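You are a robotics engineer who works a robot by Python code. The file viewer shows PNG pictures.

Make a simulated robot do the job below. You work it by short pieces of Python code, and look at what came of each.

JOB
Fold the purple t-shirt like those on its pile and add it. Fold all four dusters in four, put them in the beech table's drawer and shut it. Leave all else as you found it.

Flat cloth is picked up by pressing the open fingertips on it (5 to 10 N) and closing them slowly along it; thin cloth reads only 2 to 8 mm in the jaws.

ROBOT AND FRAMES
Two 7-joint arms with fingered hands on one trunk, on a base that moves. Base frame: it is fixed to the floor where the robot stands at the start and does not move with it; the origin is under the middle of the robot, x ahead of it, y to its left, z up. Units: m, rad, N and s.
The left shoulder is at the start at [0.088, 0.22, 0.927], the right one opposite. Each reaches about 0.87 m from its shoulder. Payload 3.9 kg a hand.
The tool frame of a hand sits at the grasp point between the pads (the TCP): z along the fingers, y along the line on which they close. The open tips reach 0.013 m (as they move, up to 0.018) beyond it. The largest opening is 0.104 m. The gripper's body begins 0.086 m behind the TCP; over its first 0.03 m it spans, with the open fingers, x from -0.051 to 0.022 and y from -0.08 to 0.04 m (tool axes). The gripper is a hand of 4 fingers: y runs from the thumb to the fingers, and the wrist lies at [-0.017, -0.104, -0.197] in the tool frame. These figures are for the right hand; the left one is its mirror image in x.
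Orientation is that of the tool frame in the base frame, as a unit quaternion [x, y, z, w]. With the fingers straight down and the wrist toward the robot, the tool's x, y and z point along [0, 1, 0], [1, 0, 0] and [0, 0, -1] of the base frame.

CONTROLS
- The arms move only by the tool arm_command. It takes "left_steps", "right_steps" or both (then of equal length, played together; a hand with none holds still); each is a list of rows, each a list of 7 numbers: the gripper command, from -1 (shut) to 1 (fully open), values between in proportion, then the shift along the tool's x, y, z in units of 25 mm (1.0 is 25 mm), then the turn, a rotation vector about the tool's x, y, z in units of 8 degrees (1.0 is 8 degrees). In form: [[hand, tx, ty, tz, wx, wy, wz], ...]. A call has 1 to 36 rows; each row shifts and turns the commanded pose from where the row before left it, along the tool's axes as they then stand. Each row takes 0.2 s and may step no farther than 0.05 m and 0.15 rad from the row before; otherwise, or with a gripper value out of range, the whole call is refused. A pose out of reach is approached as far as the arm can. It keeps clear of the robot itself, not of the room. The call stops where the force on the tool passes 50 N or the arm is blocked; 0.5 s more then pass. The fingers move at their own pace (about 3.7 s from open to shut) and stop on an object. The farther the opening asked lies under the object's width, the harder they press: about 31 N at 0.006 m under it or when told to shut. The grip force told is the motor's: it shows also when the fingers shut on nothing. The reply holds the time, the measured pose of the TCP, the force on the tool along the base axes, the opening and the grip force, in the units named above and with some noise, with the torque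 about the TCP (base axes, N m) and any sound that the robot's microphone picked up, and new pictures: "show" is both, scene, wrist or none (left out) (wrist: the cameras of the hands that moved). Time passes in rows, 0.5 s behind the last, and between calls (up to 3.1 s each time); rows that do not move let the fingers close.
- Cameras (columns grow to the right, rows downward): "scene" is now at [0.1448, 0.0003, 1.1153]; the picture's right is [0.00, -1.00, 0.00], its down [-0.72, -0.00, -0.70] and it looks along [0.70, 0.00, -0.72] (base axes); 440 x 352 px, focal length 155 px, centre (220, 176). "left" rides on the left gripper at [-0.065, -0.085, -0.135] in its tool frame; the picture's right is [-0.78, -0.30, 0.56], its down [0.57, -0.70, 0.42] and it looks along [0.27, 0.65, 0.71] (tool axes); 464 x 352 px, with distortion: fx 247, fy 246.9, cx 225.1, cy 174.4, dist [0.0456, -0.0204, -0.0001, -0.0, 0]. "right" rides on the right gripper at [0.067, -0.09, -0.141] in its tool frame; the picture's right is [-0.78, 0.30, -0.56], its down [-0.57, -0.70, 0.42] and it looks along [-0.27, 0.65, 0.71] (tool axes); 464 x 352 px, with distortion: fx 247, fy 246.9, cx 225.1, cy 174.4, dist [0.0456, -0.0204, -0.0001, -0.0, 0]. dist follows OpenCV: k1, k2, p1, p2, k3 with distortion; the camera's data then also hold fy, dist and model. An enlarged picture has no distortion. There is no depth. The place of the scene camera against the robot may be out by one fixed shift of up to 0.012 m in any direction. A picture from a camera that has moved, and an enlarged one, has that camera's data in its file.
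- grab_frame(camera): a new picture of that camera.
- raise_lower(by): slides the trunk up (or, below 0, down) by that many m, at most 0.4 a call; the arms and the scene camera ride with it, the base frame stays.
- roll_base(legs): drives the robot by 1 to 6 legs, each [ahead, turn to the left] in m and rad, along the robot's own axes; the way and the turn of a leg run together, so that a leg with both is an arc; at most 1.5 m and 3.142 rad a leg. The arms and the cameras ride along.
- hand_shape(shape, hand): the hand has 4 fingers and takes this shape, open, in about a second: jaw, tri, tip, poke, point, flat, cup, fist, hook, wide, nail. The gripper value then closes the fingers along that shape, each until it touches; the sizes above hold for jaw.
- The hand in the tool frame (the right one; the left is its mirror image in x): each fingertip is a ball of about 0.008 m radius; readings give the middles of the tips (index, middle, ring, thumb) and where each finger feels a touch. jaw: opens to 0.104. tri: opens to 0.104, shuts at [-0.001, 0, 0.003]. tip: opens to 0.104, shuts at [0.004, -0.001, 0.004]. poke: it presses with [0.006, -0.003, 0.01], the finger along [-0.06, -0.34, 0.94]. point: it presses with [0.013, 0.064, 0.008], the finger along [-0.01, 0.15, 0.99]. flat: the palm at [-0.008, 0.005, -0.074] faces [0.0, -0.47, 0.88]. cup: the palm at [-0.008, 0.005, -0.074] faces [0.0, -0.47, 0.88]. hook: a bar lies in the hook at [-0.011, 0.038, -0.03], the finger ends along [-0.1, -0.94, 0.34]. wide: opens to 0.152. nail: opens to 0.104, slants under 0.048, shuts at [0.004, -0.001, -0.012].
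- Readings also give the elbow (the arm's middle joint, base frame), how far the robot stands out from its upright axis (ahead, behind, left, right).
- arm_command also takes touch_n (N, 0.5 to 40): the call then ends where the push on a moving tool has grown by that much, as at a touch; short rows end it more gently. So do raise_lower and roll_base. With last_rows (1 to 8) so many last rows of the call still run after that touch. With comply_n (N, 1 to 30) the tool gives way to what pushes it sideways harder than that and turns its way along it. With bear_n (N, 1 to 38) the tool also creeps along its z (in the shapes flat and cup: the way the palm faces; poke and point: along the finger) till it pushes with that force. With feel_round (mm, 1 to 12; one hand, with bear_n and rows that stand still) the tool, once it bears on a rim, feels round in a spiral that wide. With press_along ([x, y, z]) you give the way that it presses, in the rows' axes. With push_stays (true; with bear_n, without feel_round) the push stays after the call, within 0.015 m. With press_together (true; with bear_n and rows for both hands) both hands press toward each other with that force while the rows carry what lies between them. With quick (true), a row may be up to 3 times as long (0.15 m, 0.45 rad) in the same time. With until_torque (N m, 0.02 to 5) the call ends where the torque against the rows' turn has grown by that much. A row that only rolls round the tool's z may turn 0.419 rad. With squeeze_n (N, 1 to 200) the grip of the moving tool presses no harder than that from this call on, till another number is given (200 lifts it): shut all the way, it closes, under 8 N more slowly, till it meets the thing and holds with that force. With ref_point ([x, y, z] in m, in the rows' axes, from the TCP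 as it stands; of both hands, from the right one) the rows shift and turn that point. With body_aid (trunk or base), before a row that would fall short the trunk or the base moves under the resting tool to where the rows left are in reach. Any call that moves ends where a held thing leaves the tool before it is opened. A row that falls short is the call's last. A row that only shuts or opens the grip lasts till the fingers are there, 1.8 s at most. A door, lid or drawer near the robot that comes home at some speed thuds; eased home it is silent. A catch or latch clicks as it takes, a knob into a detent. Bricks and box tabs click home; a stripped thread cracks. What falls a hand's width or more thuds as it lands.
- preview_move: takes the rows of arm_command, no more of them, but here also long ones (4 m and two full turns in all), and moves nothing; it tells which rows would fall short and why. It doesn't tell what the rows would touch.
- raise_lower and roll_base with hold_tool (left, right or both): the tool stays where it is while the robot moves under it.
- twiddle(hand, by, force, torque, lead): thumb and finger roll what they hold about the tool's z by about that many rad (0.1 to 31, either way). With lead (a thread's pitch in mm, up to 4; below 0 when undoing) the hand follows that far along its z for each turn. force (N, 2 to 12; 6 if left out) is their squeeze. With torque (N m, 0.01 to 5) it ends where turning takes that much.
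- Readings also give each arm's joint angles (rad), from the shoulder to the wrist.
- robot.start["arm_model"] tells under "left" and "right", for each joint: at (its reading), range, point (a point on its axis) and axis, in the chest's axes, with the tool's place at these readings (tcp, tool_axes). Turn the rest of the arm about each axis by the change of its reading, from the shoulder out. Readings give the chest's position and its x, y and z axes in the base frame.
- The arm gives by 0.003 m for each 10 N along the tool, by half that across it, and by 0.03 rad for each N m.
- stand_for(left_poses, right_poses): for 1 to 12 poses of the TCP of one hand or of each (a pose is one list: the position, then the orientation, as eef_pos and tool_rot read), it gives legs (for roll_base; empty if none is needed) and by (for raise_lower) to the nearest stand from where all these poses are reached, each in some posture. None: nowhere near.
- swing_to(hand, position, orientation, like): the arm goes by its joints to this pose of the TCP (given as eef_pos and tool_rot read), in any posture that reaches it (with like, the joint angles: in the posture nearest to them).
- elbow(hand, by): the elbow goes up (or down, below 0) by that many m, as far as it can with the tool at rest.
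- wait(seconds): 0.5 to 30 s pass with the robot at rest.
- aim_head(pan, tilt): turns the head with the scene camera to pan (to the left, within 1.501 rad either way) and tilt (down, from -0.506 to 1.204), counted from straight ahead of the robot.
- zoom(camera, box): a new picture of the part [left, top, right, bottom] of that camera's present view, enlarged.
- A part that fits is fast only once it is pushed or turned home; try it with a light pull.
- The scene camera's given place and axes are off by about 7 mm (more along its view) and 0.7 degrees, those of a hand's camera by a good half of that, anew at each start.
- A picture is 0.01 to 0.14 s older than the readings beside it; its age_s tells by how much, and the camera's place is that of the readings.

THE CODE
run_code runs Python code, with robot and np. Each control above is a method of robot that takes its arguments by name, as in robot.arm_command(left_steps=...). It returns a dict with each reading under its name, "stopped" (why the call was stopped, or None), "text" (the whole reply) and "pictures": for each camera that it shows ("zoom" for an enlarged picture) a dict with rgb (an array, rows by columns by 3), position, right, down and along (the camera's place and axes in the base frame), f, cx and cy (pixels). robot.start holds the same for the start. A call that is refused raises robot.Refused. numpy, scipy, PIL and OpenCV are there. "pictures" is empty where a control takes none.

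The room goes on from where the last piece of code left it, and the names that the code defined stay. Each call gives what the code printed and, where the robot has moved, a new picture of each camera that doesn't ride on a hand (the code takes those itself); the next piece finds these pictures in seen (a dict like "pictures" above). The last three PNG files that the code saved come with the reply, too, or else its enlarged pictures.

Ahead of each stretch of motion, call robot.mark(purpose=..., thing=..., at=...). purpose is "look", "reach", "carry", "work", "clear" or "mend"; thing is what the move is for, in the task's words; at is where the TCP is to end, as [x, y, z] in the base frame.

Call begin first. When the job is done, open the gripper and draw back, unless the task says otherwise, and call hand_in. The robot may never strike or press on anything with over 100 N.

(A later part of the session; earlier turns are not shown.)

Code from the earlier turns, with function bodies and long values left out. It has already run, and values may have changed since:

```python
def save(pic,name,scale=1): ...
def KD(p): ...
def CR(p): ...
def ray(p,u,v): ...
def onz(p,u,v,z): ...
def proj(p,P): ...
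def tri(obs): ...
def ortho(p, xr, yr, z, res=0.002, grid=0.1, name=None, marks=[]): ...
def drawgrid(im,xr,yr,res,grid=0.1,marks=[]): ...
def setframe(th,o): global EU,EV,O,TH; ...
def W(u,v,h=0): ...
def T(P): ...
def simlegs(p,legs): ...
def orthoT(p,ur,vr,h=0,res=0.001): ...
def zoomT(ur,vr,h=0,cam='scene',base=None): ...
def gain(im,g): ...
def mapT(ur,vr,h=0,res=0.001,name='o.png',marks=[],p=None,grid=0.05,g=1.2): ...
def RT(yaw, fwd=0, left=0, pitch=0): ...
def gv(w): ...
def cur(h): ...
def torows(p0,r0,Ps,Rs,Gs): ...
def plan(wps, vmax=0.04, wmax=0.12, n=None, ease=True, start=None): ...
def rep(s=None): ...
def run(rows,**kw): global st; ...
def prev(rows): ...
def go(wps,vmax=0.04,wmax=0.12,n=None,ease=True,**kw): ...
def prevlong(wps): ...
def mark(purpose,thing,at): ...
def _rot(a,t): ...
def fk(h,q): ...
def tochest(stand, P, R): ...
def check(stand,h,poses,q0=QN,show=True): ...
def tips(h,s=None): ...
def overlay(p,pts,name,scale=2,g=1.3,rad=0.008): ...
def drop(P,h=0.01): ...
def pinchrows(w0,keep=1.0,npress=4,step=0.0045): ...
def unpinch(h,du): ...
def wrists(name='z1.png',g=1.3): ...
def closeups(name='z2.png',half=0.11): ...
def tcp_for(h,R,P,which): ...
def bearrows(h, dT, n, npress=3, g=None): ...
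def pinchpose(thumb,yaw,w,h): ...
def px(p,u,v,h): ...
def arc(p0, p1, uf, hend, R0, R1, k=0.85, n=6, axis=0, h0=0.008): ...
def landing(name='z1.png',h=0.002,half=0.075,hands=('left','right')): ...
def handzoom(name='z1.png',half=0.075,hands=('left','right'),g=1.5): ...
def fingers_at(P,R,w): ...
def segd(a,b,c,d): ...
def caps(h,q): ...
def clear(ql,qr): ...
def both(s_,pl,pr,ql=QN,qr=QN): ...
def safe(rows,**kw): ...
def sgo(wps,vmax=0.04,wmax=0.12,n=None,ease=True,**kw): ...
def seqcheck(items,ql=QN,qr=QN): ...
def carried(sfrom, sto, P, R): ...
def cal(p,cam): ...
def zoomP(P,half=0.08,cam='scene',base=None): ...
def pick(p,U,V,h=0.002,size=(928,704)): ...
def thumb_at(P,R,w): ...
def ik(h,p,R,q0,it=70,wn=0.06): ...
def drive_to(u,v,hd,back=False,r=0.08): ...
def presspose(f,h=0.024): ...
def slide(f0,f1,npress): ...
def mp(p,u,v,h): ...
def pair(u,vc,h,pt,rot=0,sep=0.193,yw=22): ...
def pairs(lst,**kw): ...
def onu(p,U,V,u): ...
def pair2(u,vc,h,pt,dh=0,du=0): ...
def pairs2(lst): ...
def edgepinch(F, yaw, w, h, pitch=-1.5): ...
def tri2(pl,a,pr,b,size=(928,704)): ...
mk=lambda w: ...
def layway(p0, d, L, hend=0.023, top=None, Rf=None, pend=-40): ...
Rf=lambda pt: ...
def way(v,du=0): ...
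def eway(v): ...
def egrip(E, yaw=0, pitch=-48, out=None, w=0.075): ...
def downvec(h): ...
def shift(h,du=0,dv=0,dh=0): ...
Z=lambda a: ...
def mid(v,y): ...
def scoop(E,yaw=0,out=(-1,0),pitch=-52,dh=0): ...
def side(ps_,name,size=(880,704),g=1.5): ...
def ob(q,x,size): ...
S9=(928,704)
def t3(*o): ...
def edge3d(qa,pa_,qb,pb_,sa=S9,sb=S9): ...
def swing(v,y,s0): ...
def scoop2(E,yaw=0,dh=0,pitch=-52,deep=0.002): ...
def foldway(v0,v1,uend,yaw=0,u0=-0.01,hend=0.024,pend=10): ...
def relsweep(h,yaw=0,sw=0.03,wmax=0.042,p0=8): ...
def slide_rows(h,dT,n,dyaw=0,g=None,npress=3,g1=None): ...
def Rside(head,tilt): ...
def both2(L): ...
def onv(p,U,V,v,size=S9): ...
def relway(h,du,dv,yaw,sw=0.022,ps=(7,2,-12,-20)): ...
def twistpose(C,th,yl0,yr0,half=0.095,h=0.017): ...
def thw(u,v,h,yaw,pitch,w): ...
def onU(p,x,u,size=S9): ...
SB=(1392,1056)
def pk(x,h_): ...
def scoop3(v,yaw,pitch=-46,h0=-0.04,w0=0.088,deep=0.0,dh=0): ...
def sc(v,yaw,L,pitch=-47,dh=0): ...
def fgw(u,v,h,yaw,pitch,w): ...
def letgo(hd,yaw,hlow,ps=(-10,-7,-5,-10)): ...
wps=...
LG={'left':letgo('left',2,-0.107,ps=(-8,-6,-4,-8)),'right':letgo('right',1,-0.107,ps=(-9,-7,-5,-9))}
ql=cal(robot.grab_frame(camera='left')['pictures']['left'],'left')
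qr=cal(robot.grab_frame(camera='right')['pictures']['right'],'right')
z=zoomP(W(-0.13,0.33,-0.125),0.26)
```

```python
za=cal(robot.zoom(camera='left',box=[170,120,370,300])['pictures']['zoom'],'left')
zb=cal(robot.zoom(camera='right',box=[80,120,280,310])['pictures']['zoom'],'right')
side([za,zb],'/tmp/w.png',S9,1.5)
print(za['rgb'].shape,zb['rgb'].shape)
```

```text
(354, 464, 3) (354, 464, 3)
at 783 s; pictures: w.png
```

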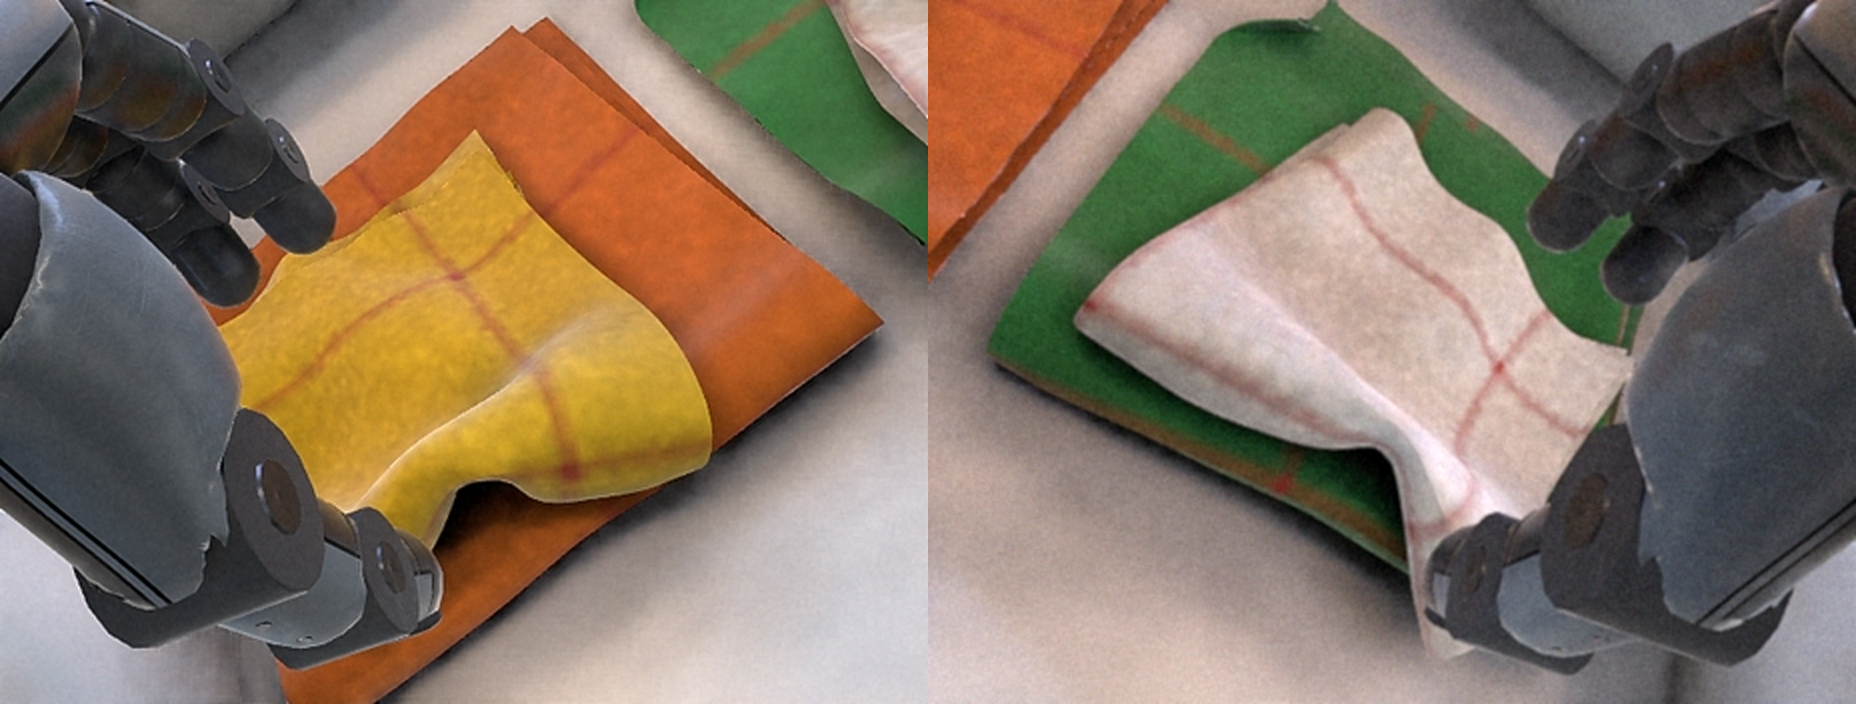

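```python
zy=zoomP(W(-0.16,0.43,-0.115),0.11); zw=zoomP(W(-0.15,0.23,-0.115),0.11)
side([zy,zw],'/tmp/z.png',S9,1.5)
for nm,q,pts in (('yellow',za,[(475,130),(712,455),(470,485),(430,440),(560,500),(535,365)]),('white',zb,[(1380-928,108),(1075-928,320),(1385-928,448),(1385-928,412),(1425-928,655),(1628-928,350)])):
    for x in pts:
        print(nm,x,[pick(q,x[0],x[1],hh).round(3).tolist() for hh in (-0.125,-0.11,-0.095)])
```

```text
yellow (475, 130) [[-0.092, 0.403, -0.125], [-0.108, 0.401, -0.11], [-0.124, 0.398, -0.095]]
yellow (712, 455) [[-0.22, 0.391, -0.125], [-0.227, 0.389, -0.11], [-0.234, 0.388, -0.095]]
yellow (470, 485) [[-0.199, 0.445, -0.125], [-0.207, 0.44, -0.11], [-0.216, 0.435, -0.095]]
yellow (430, 440) [[-0.182, 0.452, -0.125], [-0.191, 0.446, -0.11], [-0.201, 0.44, -0.095]]
yellow (560, 500) [[-0.213, 0.426, -0.125], [-0.221, 0.422, -0.11], [-0.228, 0.418, -0.095]]
yellow (535, 365) [[-0.178, 0.418, -0.125], [-0.188, 0.414, -0.11], [-0.198, 0.411, -0.095]]
white (452, 108) [[-0.066, 0.276, -0.125], [-0.084, 0.277, -0.11], [-0.102, 0.278, -0.095]]
white (147, 320) [[-0.196, 0.307, -0.125], [-0.204, 0.306, -0.11], [-0.213, 0.305, -0.095]]
white (457, 448) [[-0.18, 0.224, -0.125], [-0.19, 0.229, -0.11], [-0.2, 0.234, -0.095]]
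white (457, 412) [[-0.171, 0.228, -0.125], [-0.181, 0.233, -0.11], [-0.191, 0.237, -0.095]]
white (497, 655) [[-0.223, 0.193, -0.125], [-0.23, 0.2, -0.11], [-0.237, 0.207, -0.095]]
white (700, 350) [[-0.093, 0.155, -0.125], [-0.109, 0.165, -0.11], [-0.125, 0.174, -0.095]]
at 783 s; pictures: z.png
```

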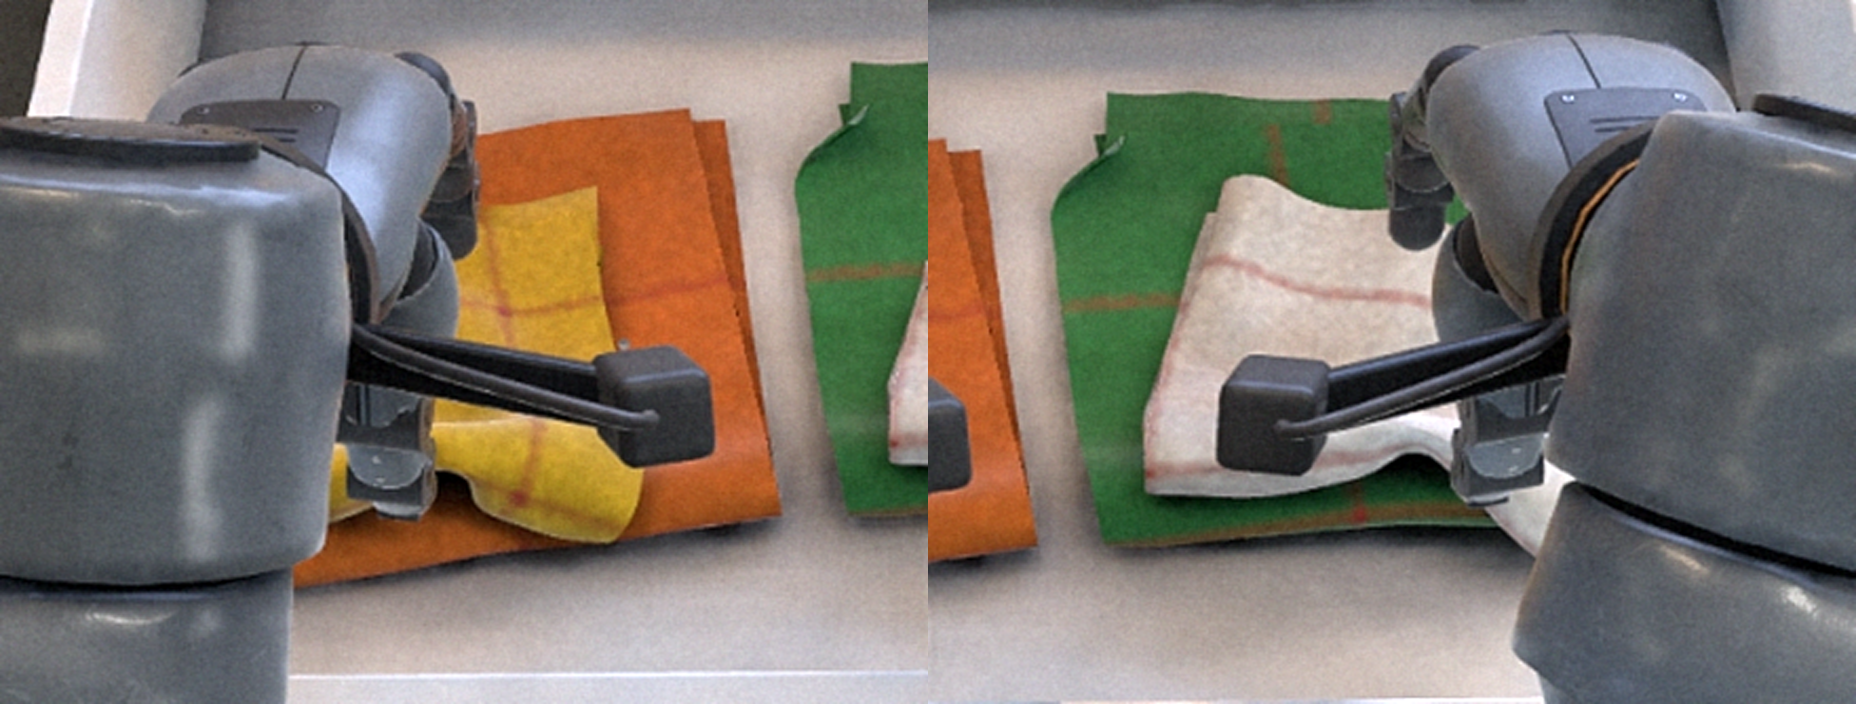

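```python
print('Y far-right corner',t3((za,(475,130),S9),(zy,(596,187),S9)))
print('Y cross',t3((za,(455,276),S9),(zy,(505,312),S9)))
print('Y cross near',t3((za,(570,470),S9),(zy,(520,498),S9)))
print('Y ridge at stripe',t3((za,(537,368),S9),(zy,(538,422),S9)))
print('Y lip',t3((za,(510,485),S9),(zy,(465,478),S9)))
print('Y near-right',t3((za,(708,462),S9),(zy,(615,542),S9)))
print('W near-left',t3((zb,(1075-928,320),S9),(zw,(1146-928,492),S9)))
print('W far-left',t3((zb,(1382-928,108),S9),(zw,(1240-928,176),S9)))
print('W lip',t3((zb,(1372-928,449),S9),(zw,(1412-928,455),S9)))
print('W top',t3((zb,(1378-928,402),S9),(zw,(1405-928,420),S9)))
print('G dot',t3((zb,(1283-928,485),S9),(zw,(1358-928,513),S9)))
print('G near-left',t3((zb,(990-928,350),S9),(zw,(1108-928,545),S9)))
print('O near-right',t3((za,(884,323),S9),(zy,(780,516),S9)))
print('O far-right',t3((za,(513,27),S9),(zy,(690,109),S9)))
print(tips('left'),tips('right'))
```

```text
Y far-right corner (array([-0.0551,  0.4043, -0.1576]), [0.0038, 0.0038])
Y cross (array([-0.1512,  0.4219, -0.1069]), [0.0023, 0.0023])
Y cross near (array([-0.2252,  0.4124, -0.0946]), [0.0015, 0.0015])
Y ridge at stripe (array([-0.2168,  0.4048, -0.0691]), [0.0005, 0.0005])
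Y lip (array([-0.2201,  0.4266, -0.0944]), [0.0005, 0.0005])
Y near-right (array([-0.2214,  0.3897, -0.1259]), [0.0029, 0.0029])
W near-left (array([-0.1997,  0.307 , -0.1168]), [0.0006, 0.0006])
W far-left (array([-0.0613,  0.274 , -0.1283]), [0.0014, 0.0014])
W lip (array([-0.1872,  0.2295, -0.1162]), [0.001, 0.001])
W top (array([-0.149 ,  0.2238, -0.1513]), [0.0014, 0.0014])
G dot (array([-0.2142,  0.2482, -0.1064]), [0.0003, 0.0003])
G near-left (array([-0.2076,  0.3179, -0.134 ]), [0.0002, 0.0002])
O near-right (array([-0.1884,  0.3409, -0.1669]), [0.0022, 0.0022])
O far-right (array([-0.    ,  0.374 , -0.1752]), [0.0035, 0.0035])
[[0.3715 0.116  0.7712]
 [0.3737 0.1365 0.7705]
 [0.3737 0.1595 0.7738]
 [0.2959 0.1298 0.7621]] [[ 0.3668 -0.0727  0.7702]
 [ 0.3655 -0.0934  0.7706]
 [ 0.3654 -0.1153  0.7745]
 [ 0.2905 -0.0783  0.7599]]
at 783 s; pictures: none, as the robot has not moved
```

```python
print([T(t).round(3) for t in tips('left')]); print([T(t).round(3) for t in tips('right')])
A={'left':[fgw(-0.184,0.444,-0.062,2,-4,0.05),fgw(-0.188,0.444,-0.093,2,-2,0.044)],
   'right':[fgw(-0.173,0.230,-0.062,1,-4,0.05),fgw(-0.178,0.230,-0.093,1,-2,0.044)]}
for h in A: print(h,[T(w[0]).round(3) for w in A[h]])
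print(prev(plan({'left':A['left']+[fgw(-0.200,0.444,-0.128,2,-2,0.044)],'right':A['right']+[fgw(-0.190,0.230,-0.128,1,-2,0.044)]},0.02,0.06))[:400])
```

```text
[array([-0.182,  0.427, -0.032]), array([-0.181,  0.447, -0.033]), array([-0.183,  0.47 , -0.029]), array([-0.258,  0.434, -0.041])]
[array([-0.17 ,  0.238, -0.033]), array([-0.169,  0.218, -0.032]), array([-0.167,  0.196, -0.028]), array([-0.245,  0.226, -0.043])]
left [array([-0.217,  0.443, -0.06 ]), array([-0.218,  0.443, -0.09 ])]
right [array([-0.206,  0.229, -0.06 ]), array([-0.208,  0.229, -0.09 ])]
every row is in reach
left fingertips at the last pose, as now bent (base frame): [[0.363, 0.125, 0.675], [0.365, 0.146, 0.675], [0.365, 0.168, 0.678], [0.286, 0.139, 0.673]]
right fingertips at the last pose, as now bent (base frame): [[0.355, -0.07, 0.675], [0.353, -0.091, 0.675], [0.353, -0.113, 0.679], [0.277, -0.075, 0.674]]
at 783 s; pictures: scene
```

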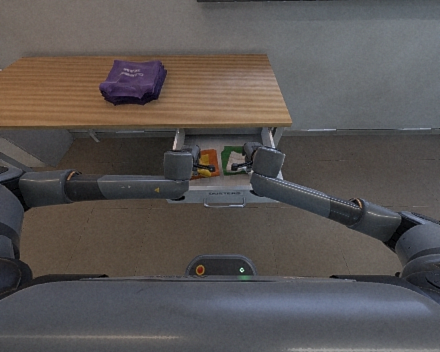

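```python
mark('work','yellow and white dusters: pat the humps flat',W(-0.228,0.434,-0.118))
vl,vr=0.434,0.238
A={'left':[fgw(-0.184,vl,-0.062,2,-4,0.05),fgw(-0.187,vl,-0.090,2,-2,0.044)],
   'right':[fgw(-0.173,vr,-0.062,1,-4,0.05),fgw(-0.177,vr,-0.090,1,-2,0.044)]}
if sgo(A,vmax=0.02,wmax=0.06):
    ql=cal(robot.grab_frame(camera='left')['pictures']['left'],'left')
    qr=cal(robot.grab_frame(camera='right')['pictures']['right'],'right')
    side([ql,qr],'/tmp/w0.png',S9,1.5)
    B={'left':[fgw(-0.191,vl,-0.102,2,-2,0.044),fgw(-0.198,vl,-0.119,2,-2,0.044),fgw(-0.198,vl,-0.129,2,-2,0.044)],
       'right':[fgw(-0.181,vr,-0.102,1,-2,0.044),fgw(-0.188,vr,-0.119,1,-2,0.044),fgw(-0.188,vr,-0.129,1,-2,0.044)]}
    sgo(B,vmax=0.003,wmax=0.06,ease=False,touch_n=4)
rep()
ql=cal(robot.grab_frame(camera='left')['pictures']['left'],'left')
qr=cal(robot.grab_frame(camera='right')['pictures']['right'],'right')
side([ql,qr],'/tmp/w.png',S9,1.5)
```

```text
left uvh [-0.228   0.4325 -0.1174] F [0.1, -0.1, 2.3] w 0.0442 gf 0.0 q [0.792, 0.935, -1.501, 2.021, 0.155, -1.187, 1.71]
right uvh [-0.2173  0.2376 -0.1162] F [0.3, -0.3, 2.1] w 0.0442 gf 0.0 q [0.412, 0.784, -1.072, 1.97, 0.056, -1.187, 1.29]
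stopped: stopped in row 14 (right hand): the force on the tool changed by as much as was asked; the commanded pose now lies on the row's line, as far along as the tool got | t 787.6 | chest z 1.0998 | base [-0.7359  0.3376] -0.5
   stopped in row 14 (right hand) : the force on the tool changed by as much as was asked; the commanded pose now lies on the row's line, as far along as the tool got
   left joints allow a turn about the tool's z of : [6.283, -0.873]
   right joints allow a turn about the tool's z of : [0.698, -1.222]
at 788 s; pictures: scene, w0.png, w.png
```

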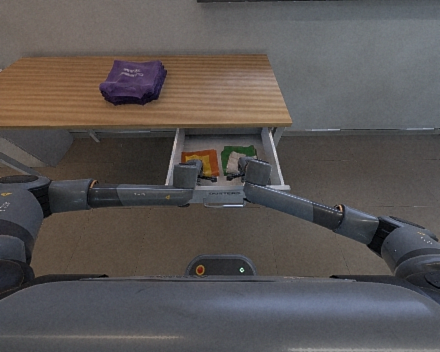

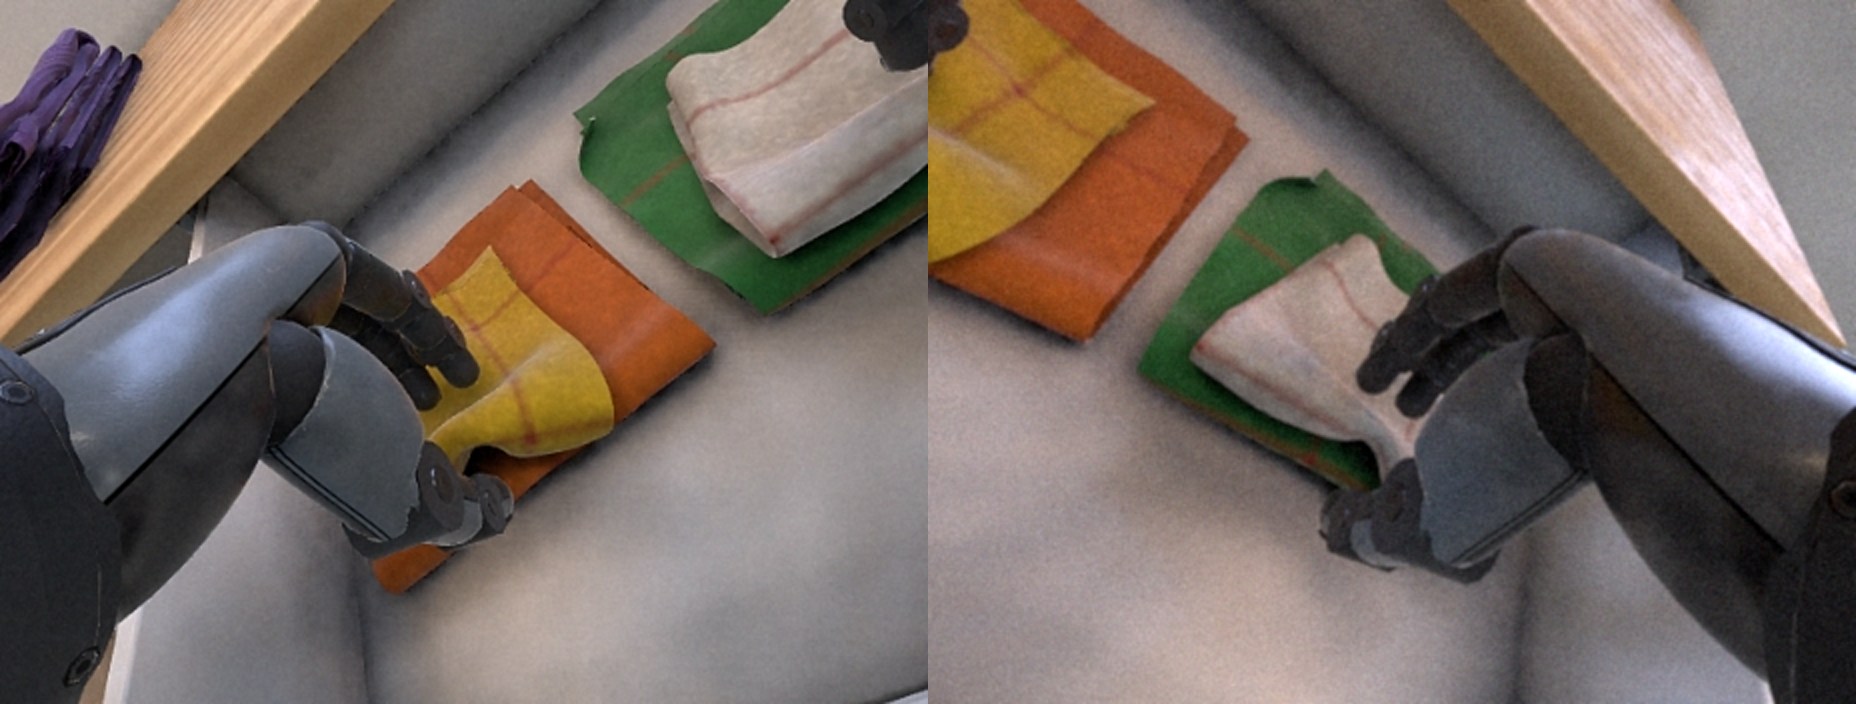

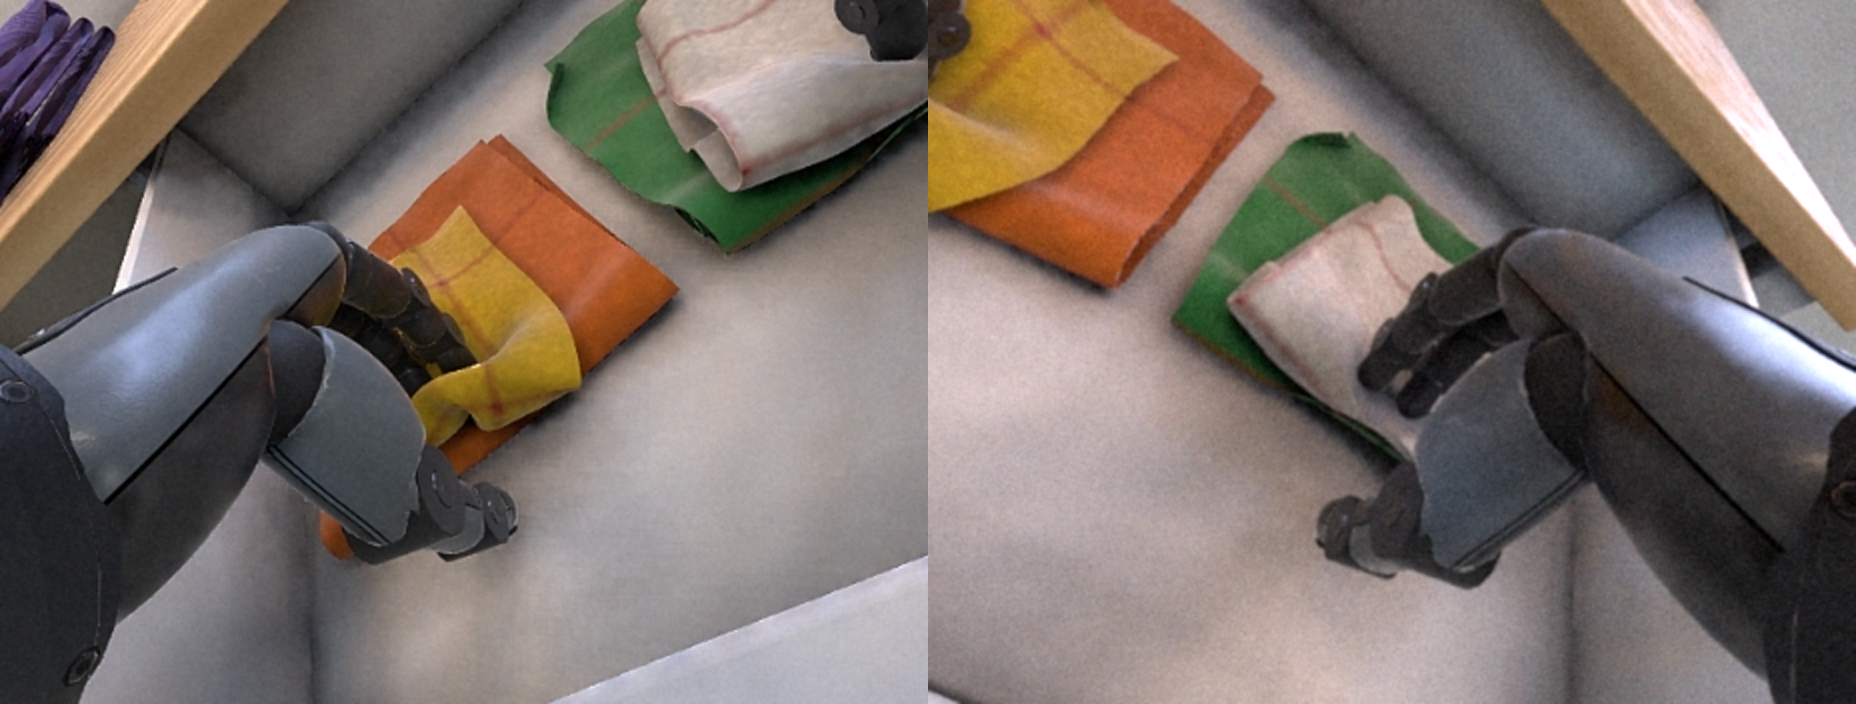

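```python
print([T(t).round(3) for t in tips('left')])
A={'left':[fgw(-0.196,vl,-0.108,2,-2,0.044),fgw(-0.198,vl,-0.090,2,-1,0.04),fgw(-0.208,vl+0.002,-0.084,2,0,0.036)],
   'right':[fgw(-0.188,vr,-0.104,1,-2,0.044),fgw(-0.186,vr,-0.07,1,-4,0.046),fgw(-0.184,vr,-0.035,1,-6,0.05)]}
sgo(A,vmax=0.015,wmax=0.06)
rep()
ql=cal(robot.grab_frame(camera='left')['pictures']['left'],'left')
qr=cal(robot.grab_frame(camera='right')['pictures']['right'],'right')
side([ql,qr],'/tmp/w.png',S9,1.5)
za2=cal(robot.zoom(camera='left',box=[160,110,360,290])['pictures']['zoom'],'left')
zb2=cal(robot.zoom(camera='right',box=[80,120,280,310])['pictures']['zoom'],'right')
side([za2,zb2],'/tmp/z.png',S9,1.5)
```

```text
[array([-0.198,  0.424, -0.121]), array([-0.198,  0.445, -0.12 ]), array([-0.198,  0.466, -0.117]), array([-0.259,  0.431, -0.122])]
left uvh [-0.2341  0.4351 -0.0812] F [-0.6, 0.6, 0.1] w 0.0368 gf 0.1 q [0.829, 0.99, -1.449, 2.129, 0.274, -1.253, 1.651]
right uvh [-0.2165  0.2376 -0.0352] F [-0.2, -0.1, 0.1] w 0.0493 gf 0.0 q [0.452, 0.846, -0.99, 2.162, 0.12, -1.332, 1.264]
stopped: None | t 789.5 | chest z 1.1008 | base [-0.7359  0.3376] -0.5
   left joints allow a turn about the tool's z of : [1.222, -0.873]
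   right joints allow a turn about the tool's z of : [0.873, -4.363]
at 790 s; pictures: scene, w.png, z.png
```

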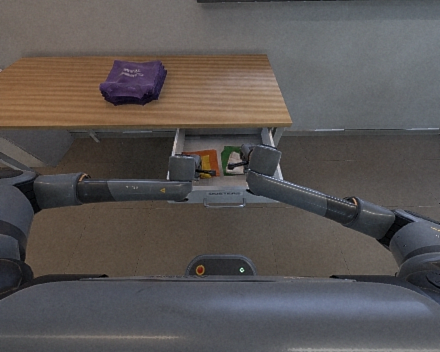

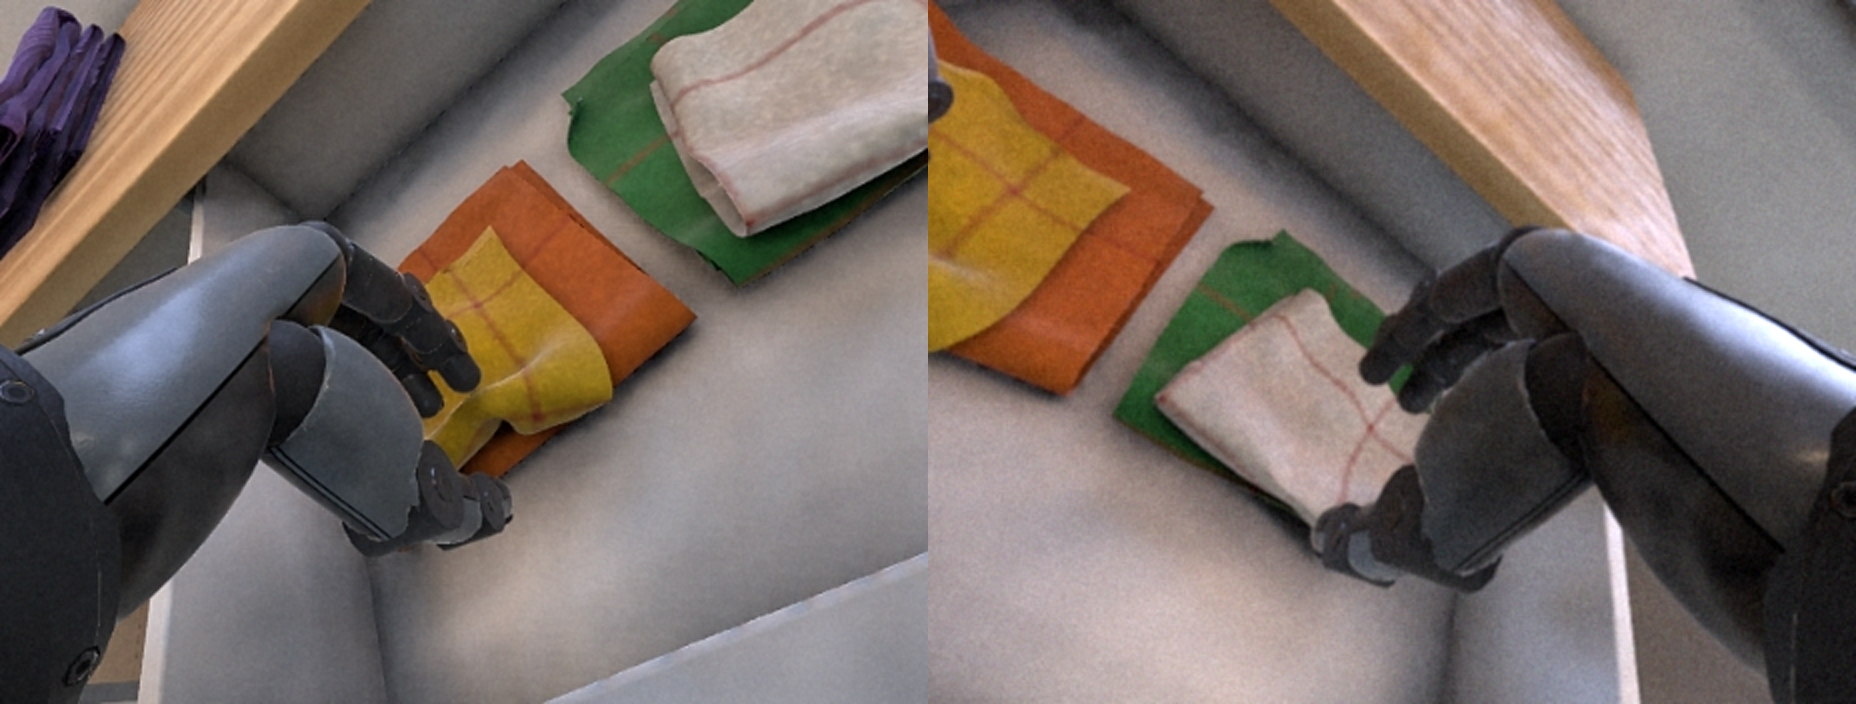

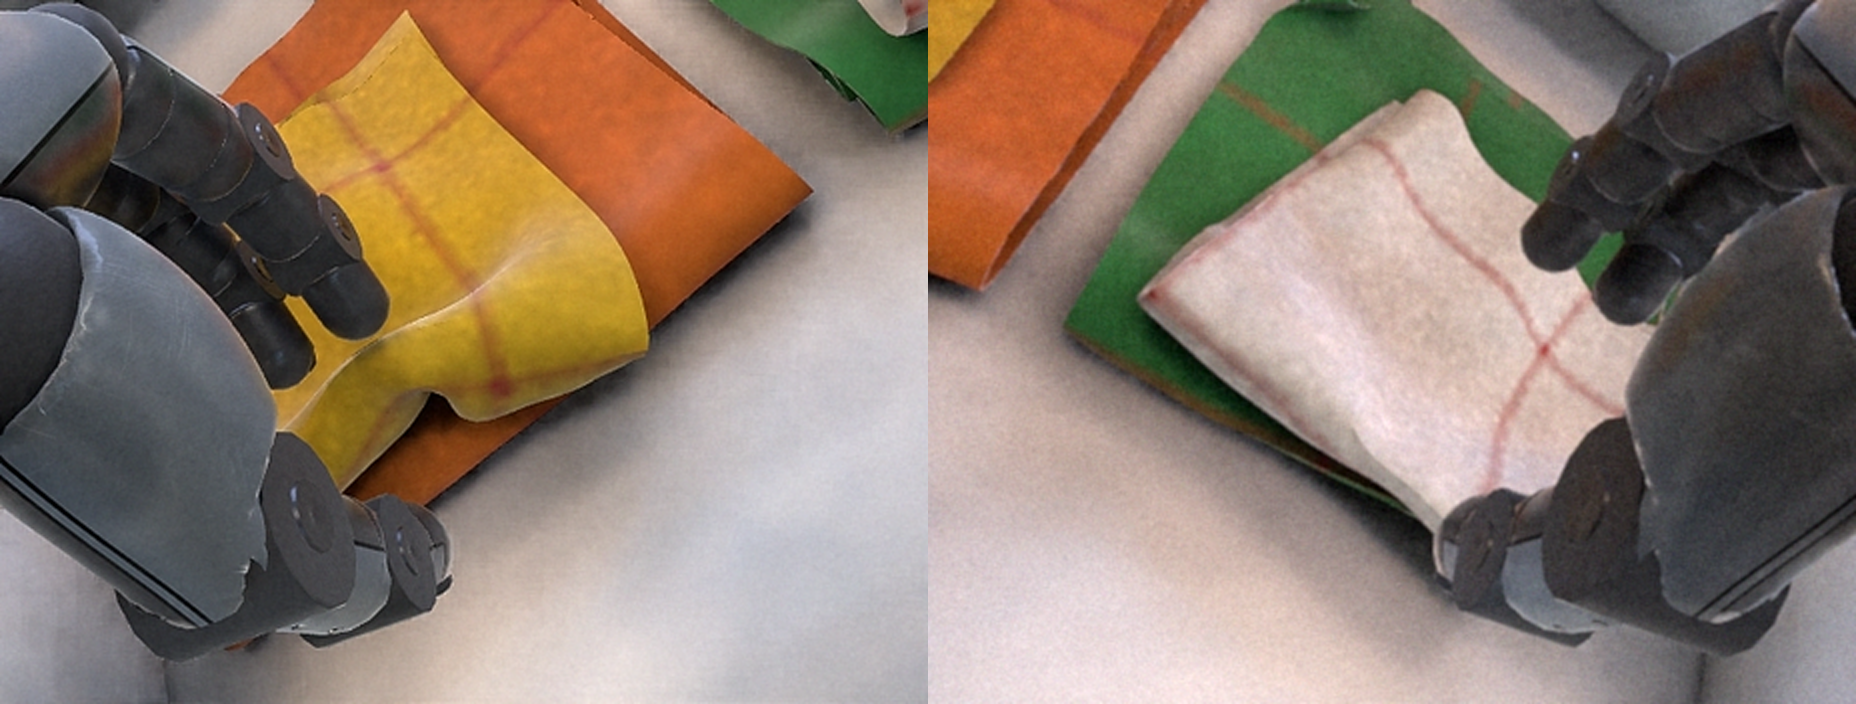

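```python
for x in [(375,342),(310,385),(480,290),(430,392),(470,420),(345,490),(645,352)]:
    print(x,[pick(za2,x[0],x[1],hh).round(3).tolist() for hh in (-0.125,-0.112,-0.10)])
print(t3((za2,(381,167),S9),(za,(455,276),S9)),t3((za2,(502,386),S9),(za,(570,470),S9)))
print([T(t).round(3) for t in tips('left')])
```

```text
(375, 342) [[-0.192, 0.442, -0.125], [-0.201, 0.437, -0.112], [-0.209, 0.432, -0.1]]
(310, 385) [[-0.192, 0.462, -0.125], [-0.201, 0.455, -0.112], [-0.21, 0.449, -0.1]]
(480, 290) [[-0.195, 0.414, -0.125], [-0.204, 0.411, -0.112], [-0.213, 0.408, -0.1]]
(430, 392) [[-0.211, 0.434, -0.125], [-0.219, 0.429, -0.112], [-0.226, 0.425, -0.1]]
(470, 420) [[-0.222, 0.428, -0.125], [-0.229, 0.424, -0.112], [-0.235, 0.42, -0.1]]
(345, 490) [[-0.221, 0.461, -0.125], [-0.228, 0.454, -0.112], [-0.234, 0.448, -0.1]]
(645, 352) [[-0.228, 0.39, -0.125], [-0.235, 0.388, -0.112], [-0.241, 0.387, -0.1]]
(array([-0.0628,  0.4509, -0.2128]), [0.0006, 0.0006]) (array([-0.1445,  0.4525, -0.2515]), [0.0042, 0.0042])
[array([-0.209,  0.428, -0.086]), array([-0.208,  0.447, -0.085]), array([-0.209,  0.468, -0.082]), array([-0.261,  0.435, -0.085])]
at 790 s; pictures: none, as the robot has not moved
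```

```python
mark('work','yellow duster: pat the hump flat',W(-0.241,0.431,-0.117))
vl=0.431
B={'left':[fgw(-0.210,vl,-0.100,2,0,0.036),fgw(-0.215,vl,-0.118,2,0,0.036),fgw(-0.215,vl,-0.130,2,0,0.036)]}
sgo(B,vmax=0.003,wmax=0.06,ease=False,touch_n=4)
rep()
ql=cal(robot.grab_frame(camera='left')['pictures']['left'],'left')
za2=cal(robot.zoom(camera='left',box=[160,110,360,290])['pictures']['zoom'],'left')
side([ql,za2],'/tmp/z.png',S9,1.5)
print([T(t).round(3) for t in tips('left')])
```

```text
left uvh [-0.2405  0.4295 -0.1144] F [-0.6, 0.6, 3.1] w 0.0355 gf 0.1 q [0.771, 0.937, -1.477, 2.056, 0.183, -1.213, 1.684]
right uvh [-0.2169  0.2377 -0.0354] F [-0.3, 0.0, 0.4] w 0.0493 gf 0.0 q [0.452, 0.846, -0.991, 2.161, 0.12, -1.332, 1.264]
stopped: stopped in row 15 (left hand): the force on the tool changed by as much as was asked; the commanded pose now lies on the row's line, as far along as the tool got | t 793.0 | chest z 1.1008 | base [-0.7359  0.3376] -0.5
   stopped in row 15 (left hand) : the force on the tool changed by as much as was asked; the commanded pose now lies on the row's line, as far along as the tool got
   left joints allow a turn about the tool's z of : [1.396, -1.047]
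[array([-0.215,  0.422, -0.119]), array([-0.215,  0.442, -0.118]), array([-0.216,  0.463, -0.115]), array([-0.267,  0.429, -0.118])]
at 793 s; pictures: scene, z.png
```

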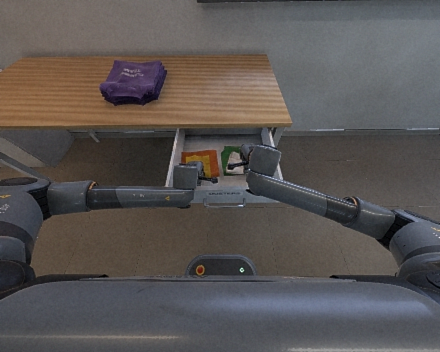

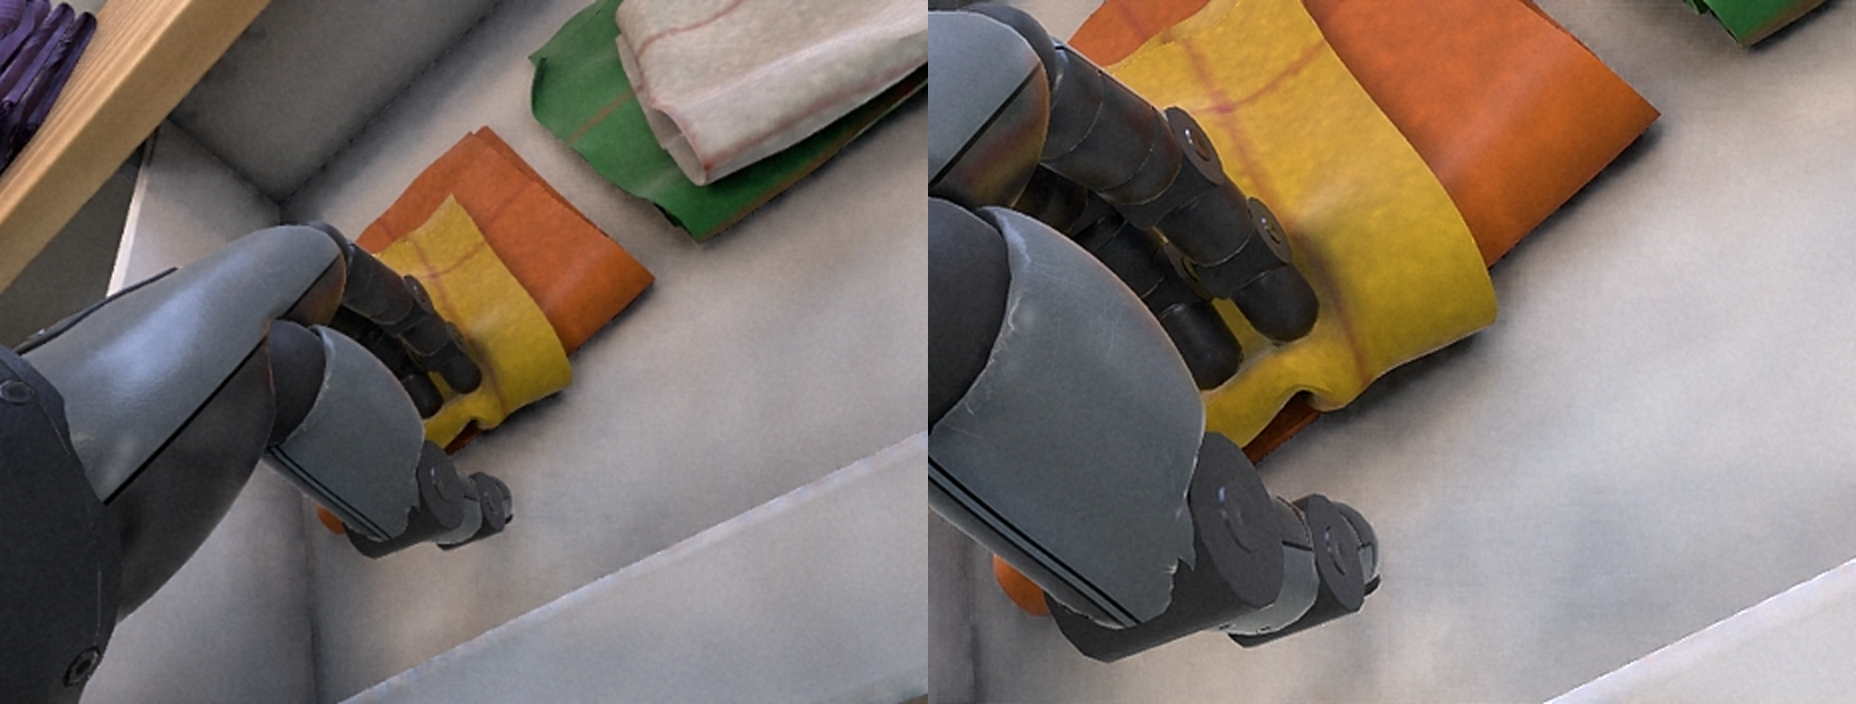

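```python
mark('clear','yellow duster',W(-0.225,0.45,-0.02))
A={'left':[fgw(-0.215,vl,-0.10,2,0,0.036),fgw(-0.208,vl+0.003,-0.065,2,-2,0.04),fgw(-0.19,vl+0.02,-0.02,2,-6,0.05)]}
sgo(A,vmax=0.02,wmax=0.06)
rep()
ql=cal(robot.grab_frame(camera='left')['pictures']['left'],'left')
za2=cal(robot.zoom(camera='left',box=[180,120,380,300])['pictures']['zoom'],'left')
side([ql,za2],'/tmp/z.png',S9,1.5)
```

```text
left uvh [-0.223   0.4494 -0.0205] F [-0.4, 0.2, 0.1] w 0.0486 gf 0.1 q [0.843, 1.096, -1.372, 2.255, 0.255, -1.293, 1.634]
right uvh [-0.2165  0.2377 -0.0356] F [-0.4, -0.4, 0.7] w 0.0493 gf 0.0 q [0.452, 0.846, -0.99, 2.161, 0.12, -1.332, 1.264]
stopped: None | t 795.0 | chest z 1.1008 | base [-0.7359  0.3376] -0.5
   left joints allow a turn about the tool's z of : [1.222, -1.396]
at 795 s; pictures: scene, z.png
```

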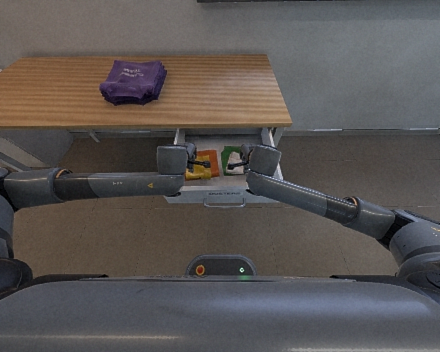

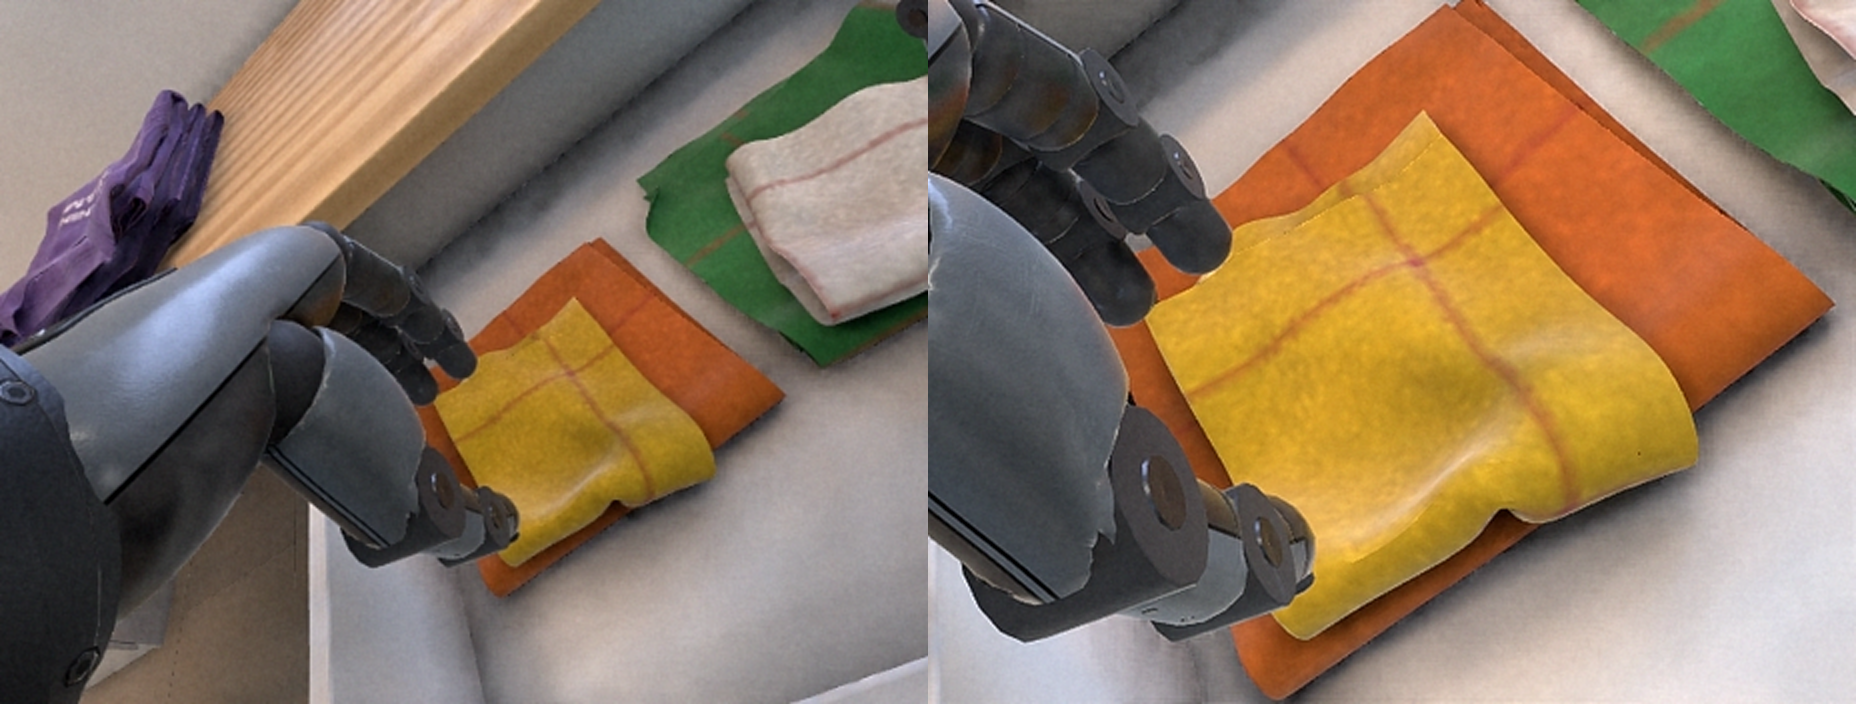

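```python
mark('reach','the drawer handle',W(-0.362,0.33,-0.1165))
A={'left':[(W(-0.225,0.48,0.04),RT(0,pitch=-10),gv(0.06)),(W(-0.225,0.57,0.09),RT(-4,pitch=-15),gv(0.08)),(W(-0.22,0.68,0.11),RT(-8,pitch=-20),gv(0.10))],
   'right':[(W(-0.23,0.22,0.02),RT(3,pitch=-13),gv(0.045)),(W(-0.28,0.18,0.05),RT(7,pitch=-26),gv(0.038)),(W(-0.345,0.17,0.04),RT(10,pitch=-38),gv(0.034))]}
sgo(A,vmax=0.03,wmax=0.08)
rep()
z=zoomP(W(-0.14,0.33,-0.125),0.24)
side([z],'/tmp/z.png',SB,1.5)
qr=cal(robot.grab_frame(camera='right')['pictures']['right'],'right')
ql=cal(robot.grab_frame(camera='left')['pictures']['left'],'left')
side([ql,qr],'/tmp/w.png',S9,1.5)
```

```text
NOT RUN: right hand would fall short: row 7, 8, 9, 10, 11, 12 (row 7: joint 4 at its end (1 is at the shoulder); short by 0.006 m and 0.017 rad; another posture of the arm reaches the last pose; with body_aid the robot looks for a place from which the rows are in reach)

left uvh [-0.223   0.4494 -0.0205] F [-0.4, 0.2, 0.1] w 0.0486 gf 0.1 q [0.843, 1.096, -1.372, 2.255, 0.255, -1.293, 1.634]
right uvh [-0.2165  0.2377 -0.0356] F [-0.4, -0.4, 0.7] w 0.0493 gf 0.0 q [0.452, 0.846, -0.99, 2.161, 0.12, -1.332, 1.264]
stopped: None | t 795.0 | chest z 1.1008 | base [-0.7359  0.3376] -0.5
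   left joints allow a turn about the tool's z of : [1.222, -1.396]
at 795 s; pictures: scene, z.png, w.png
```

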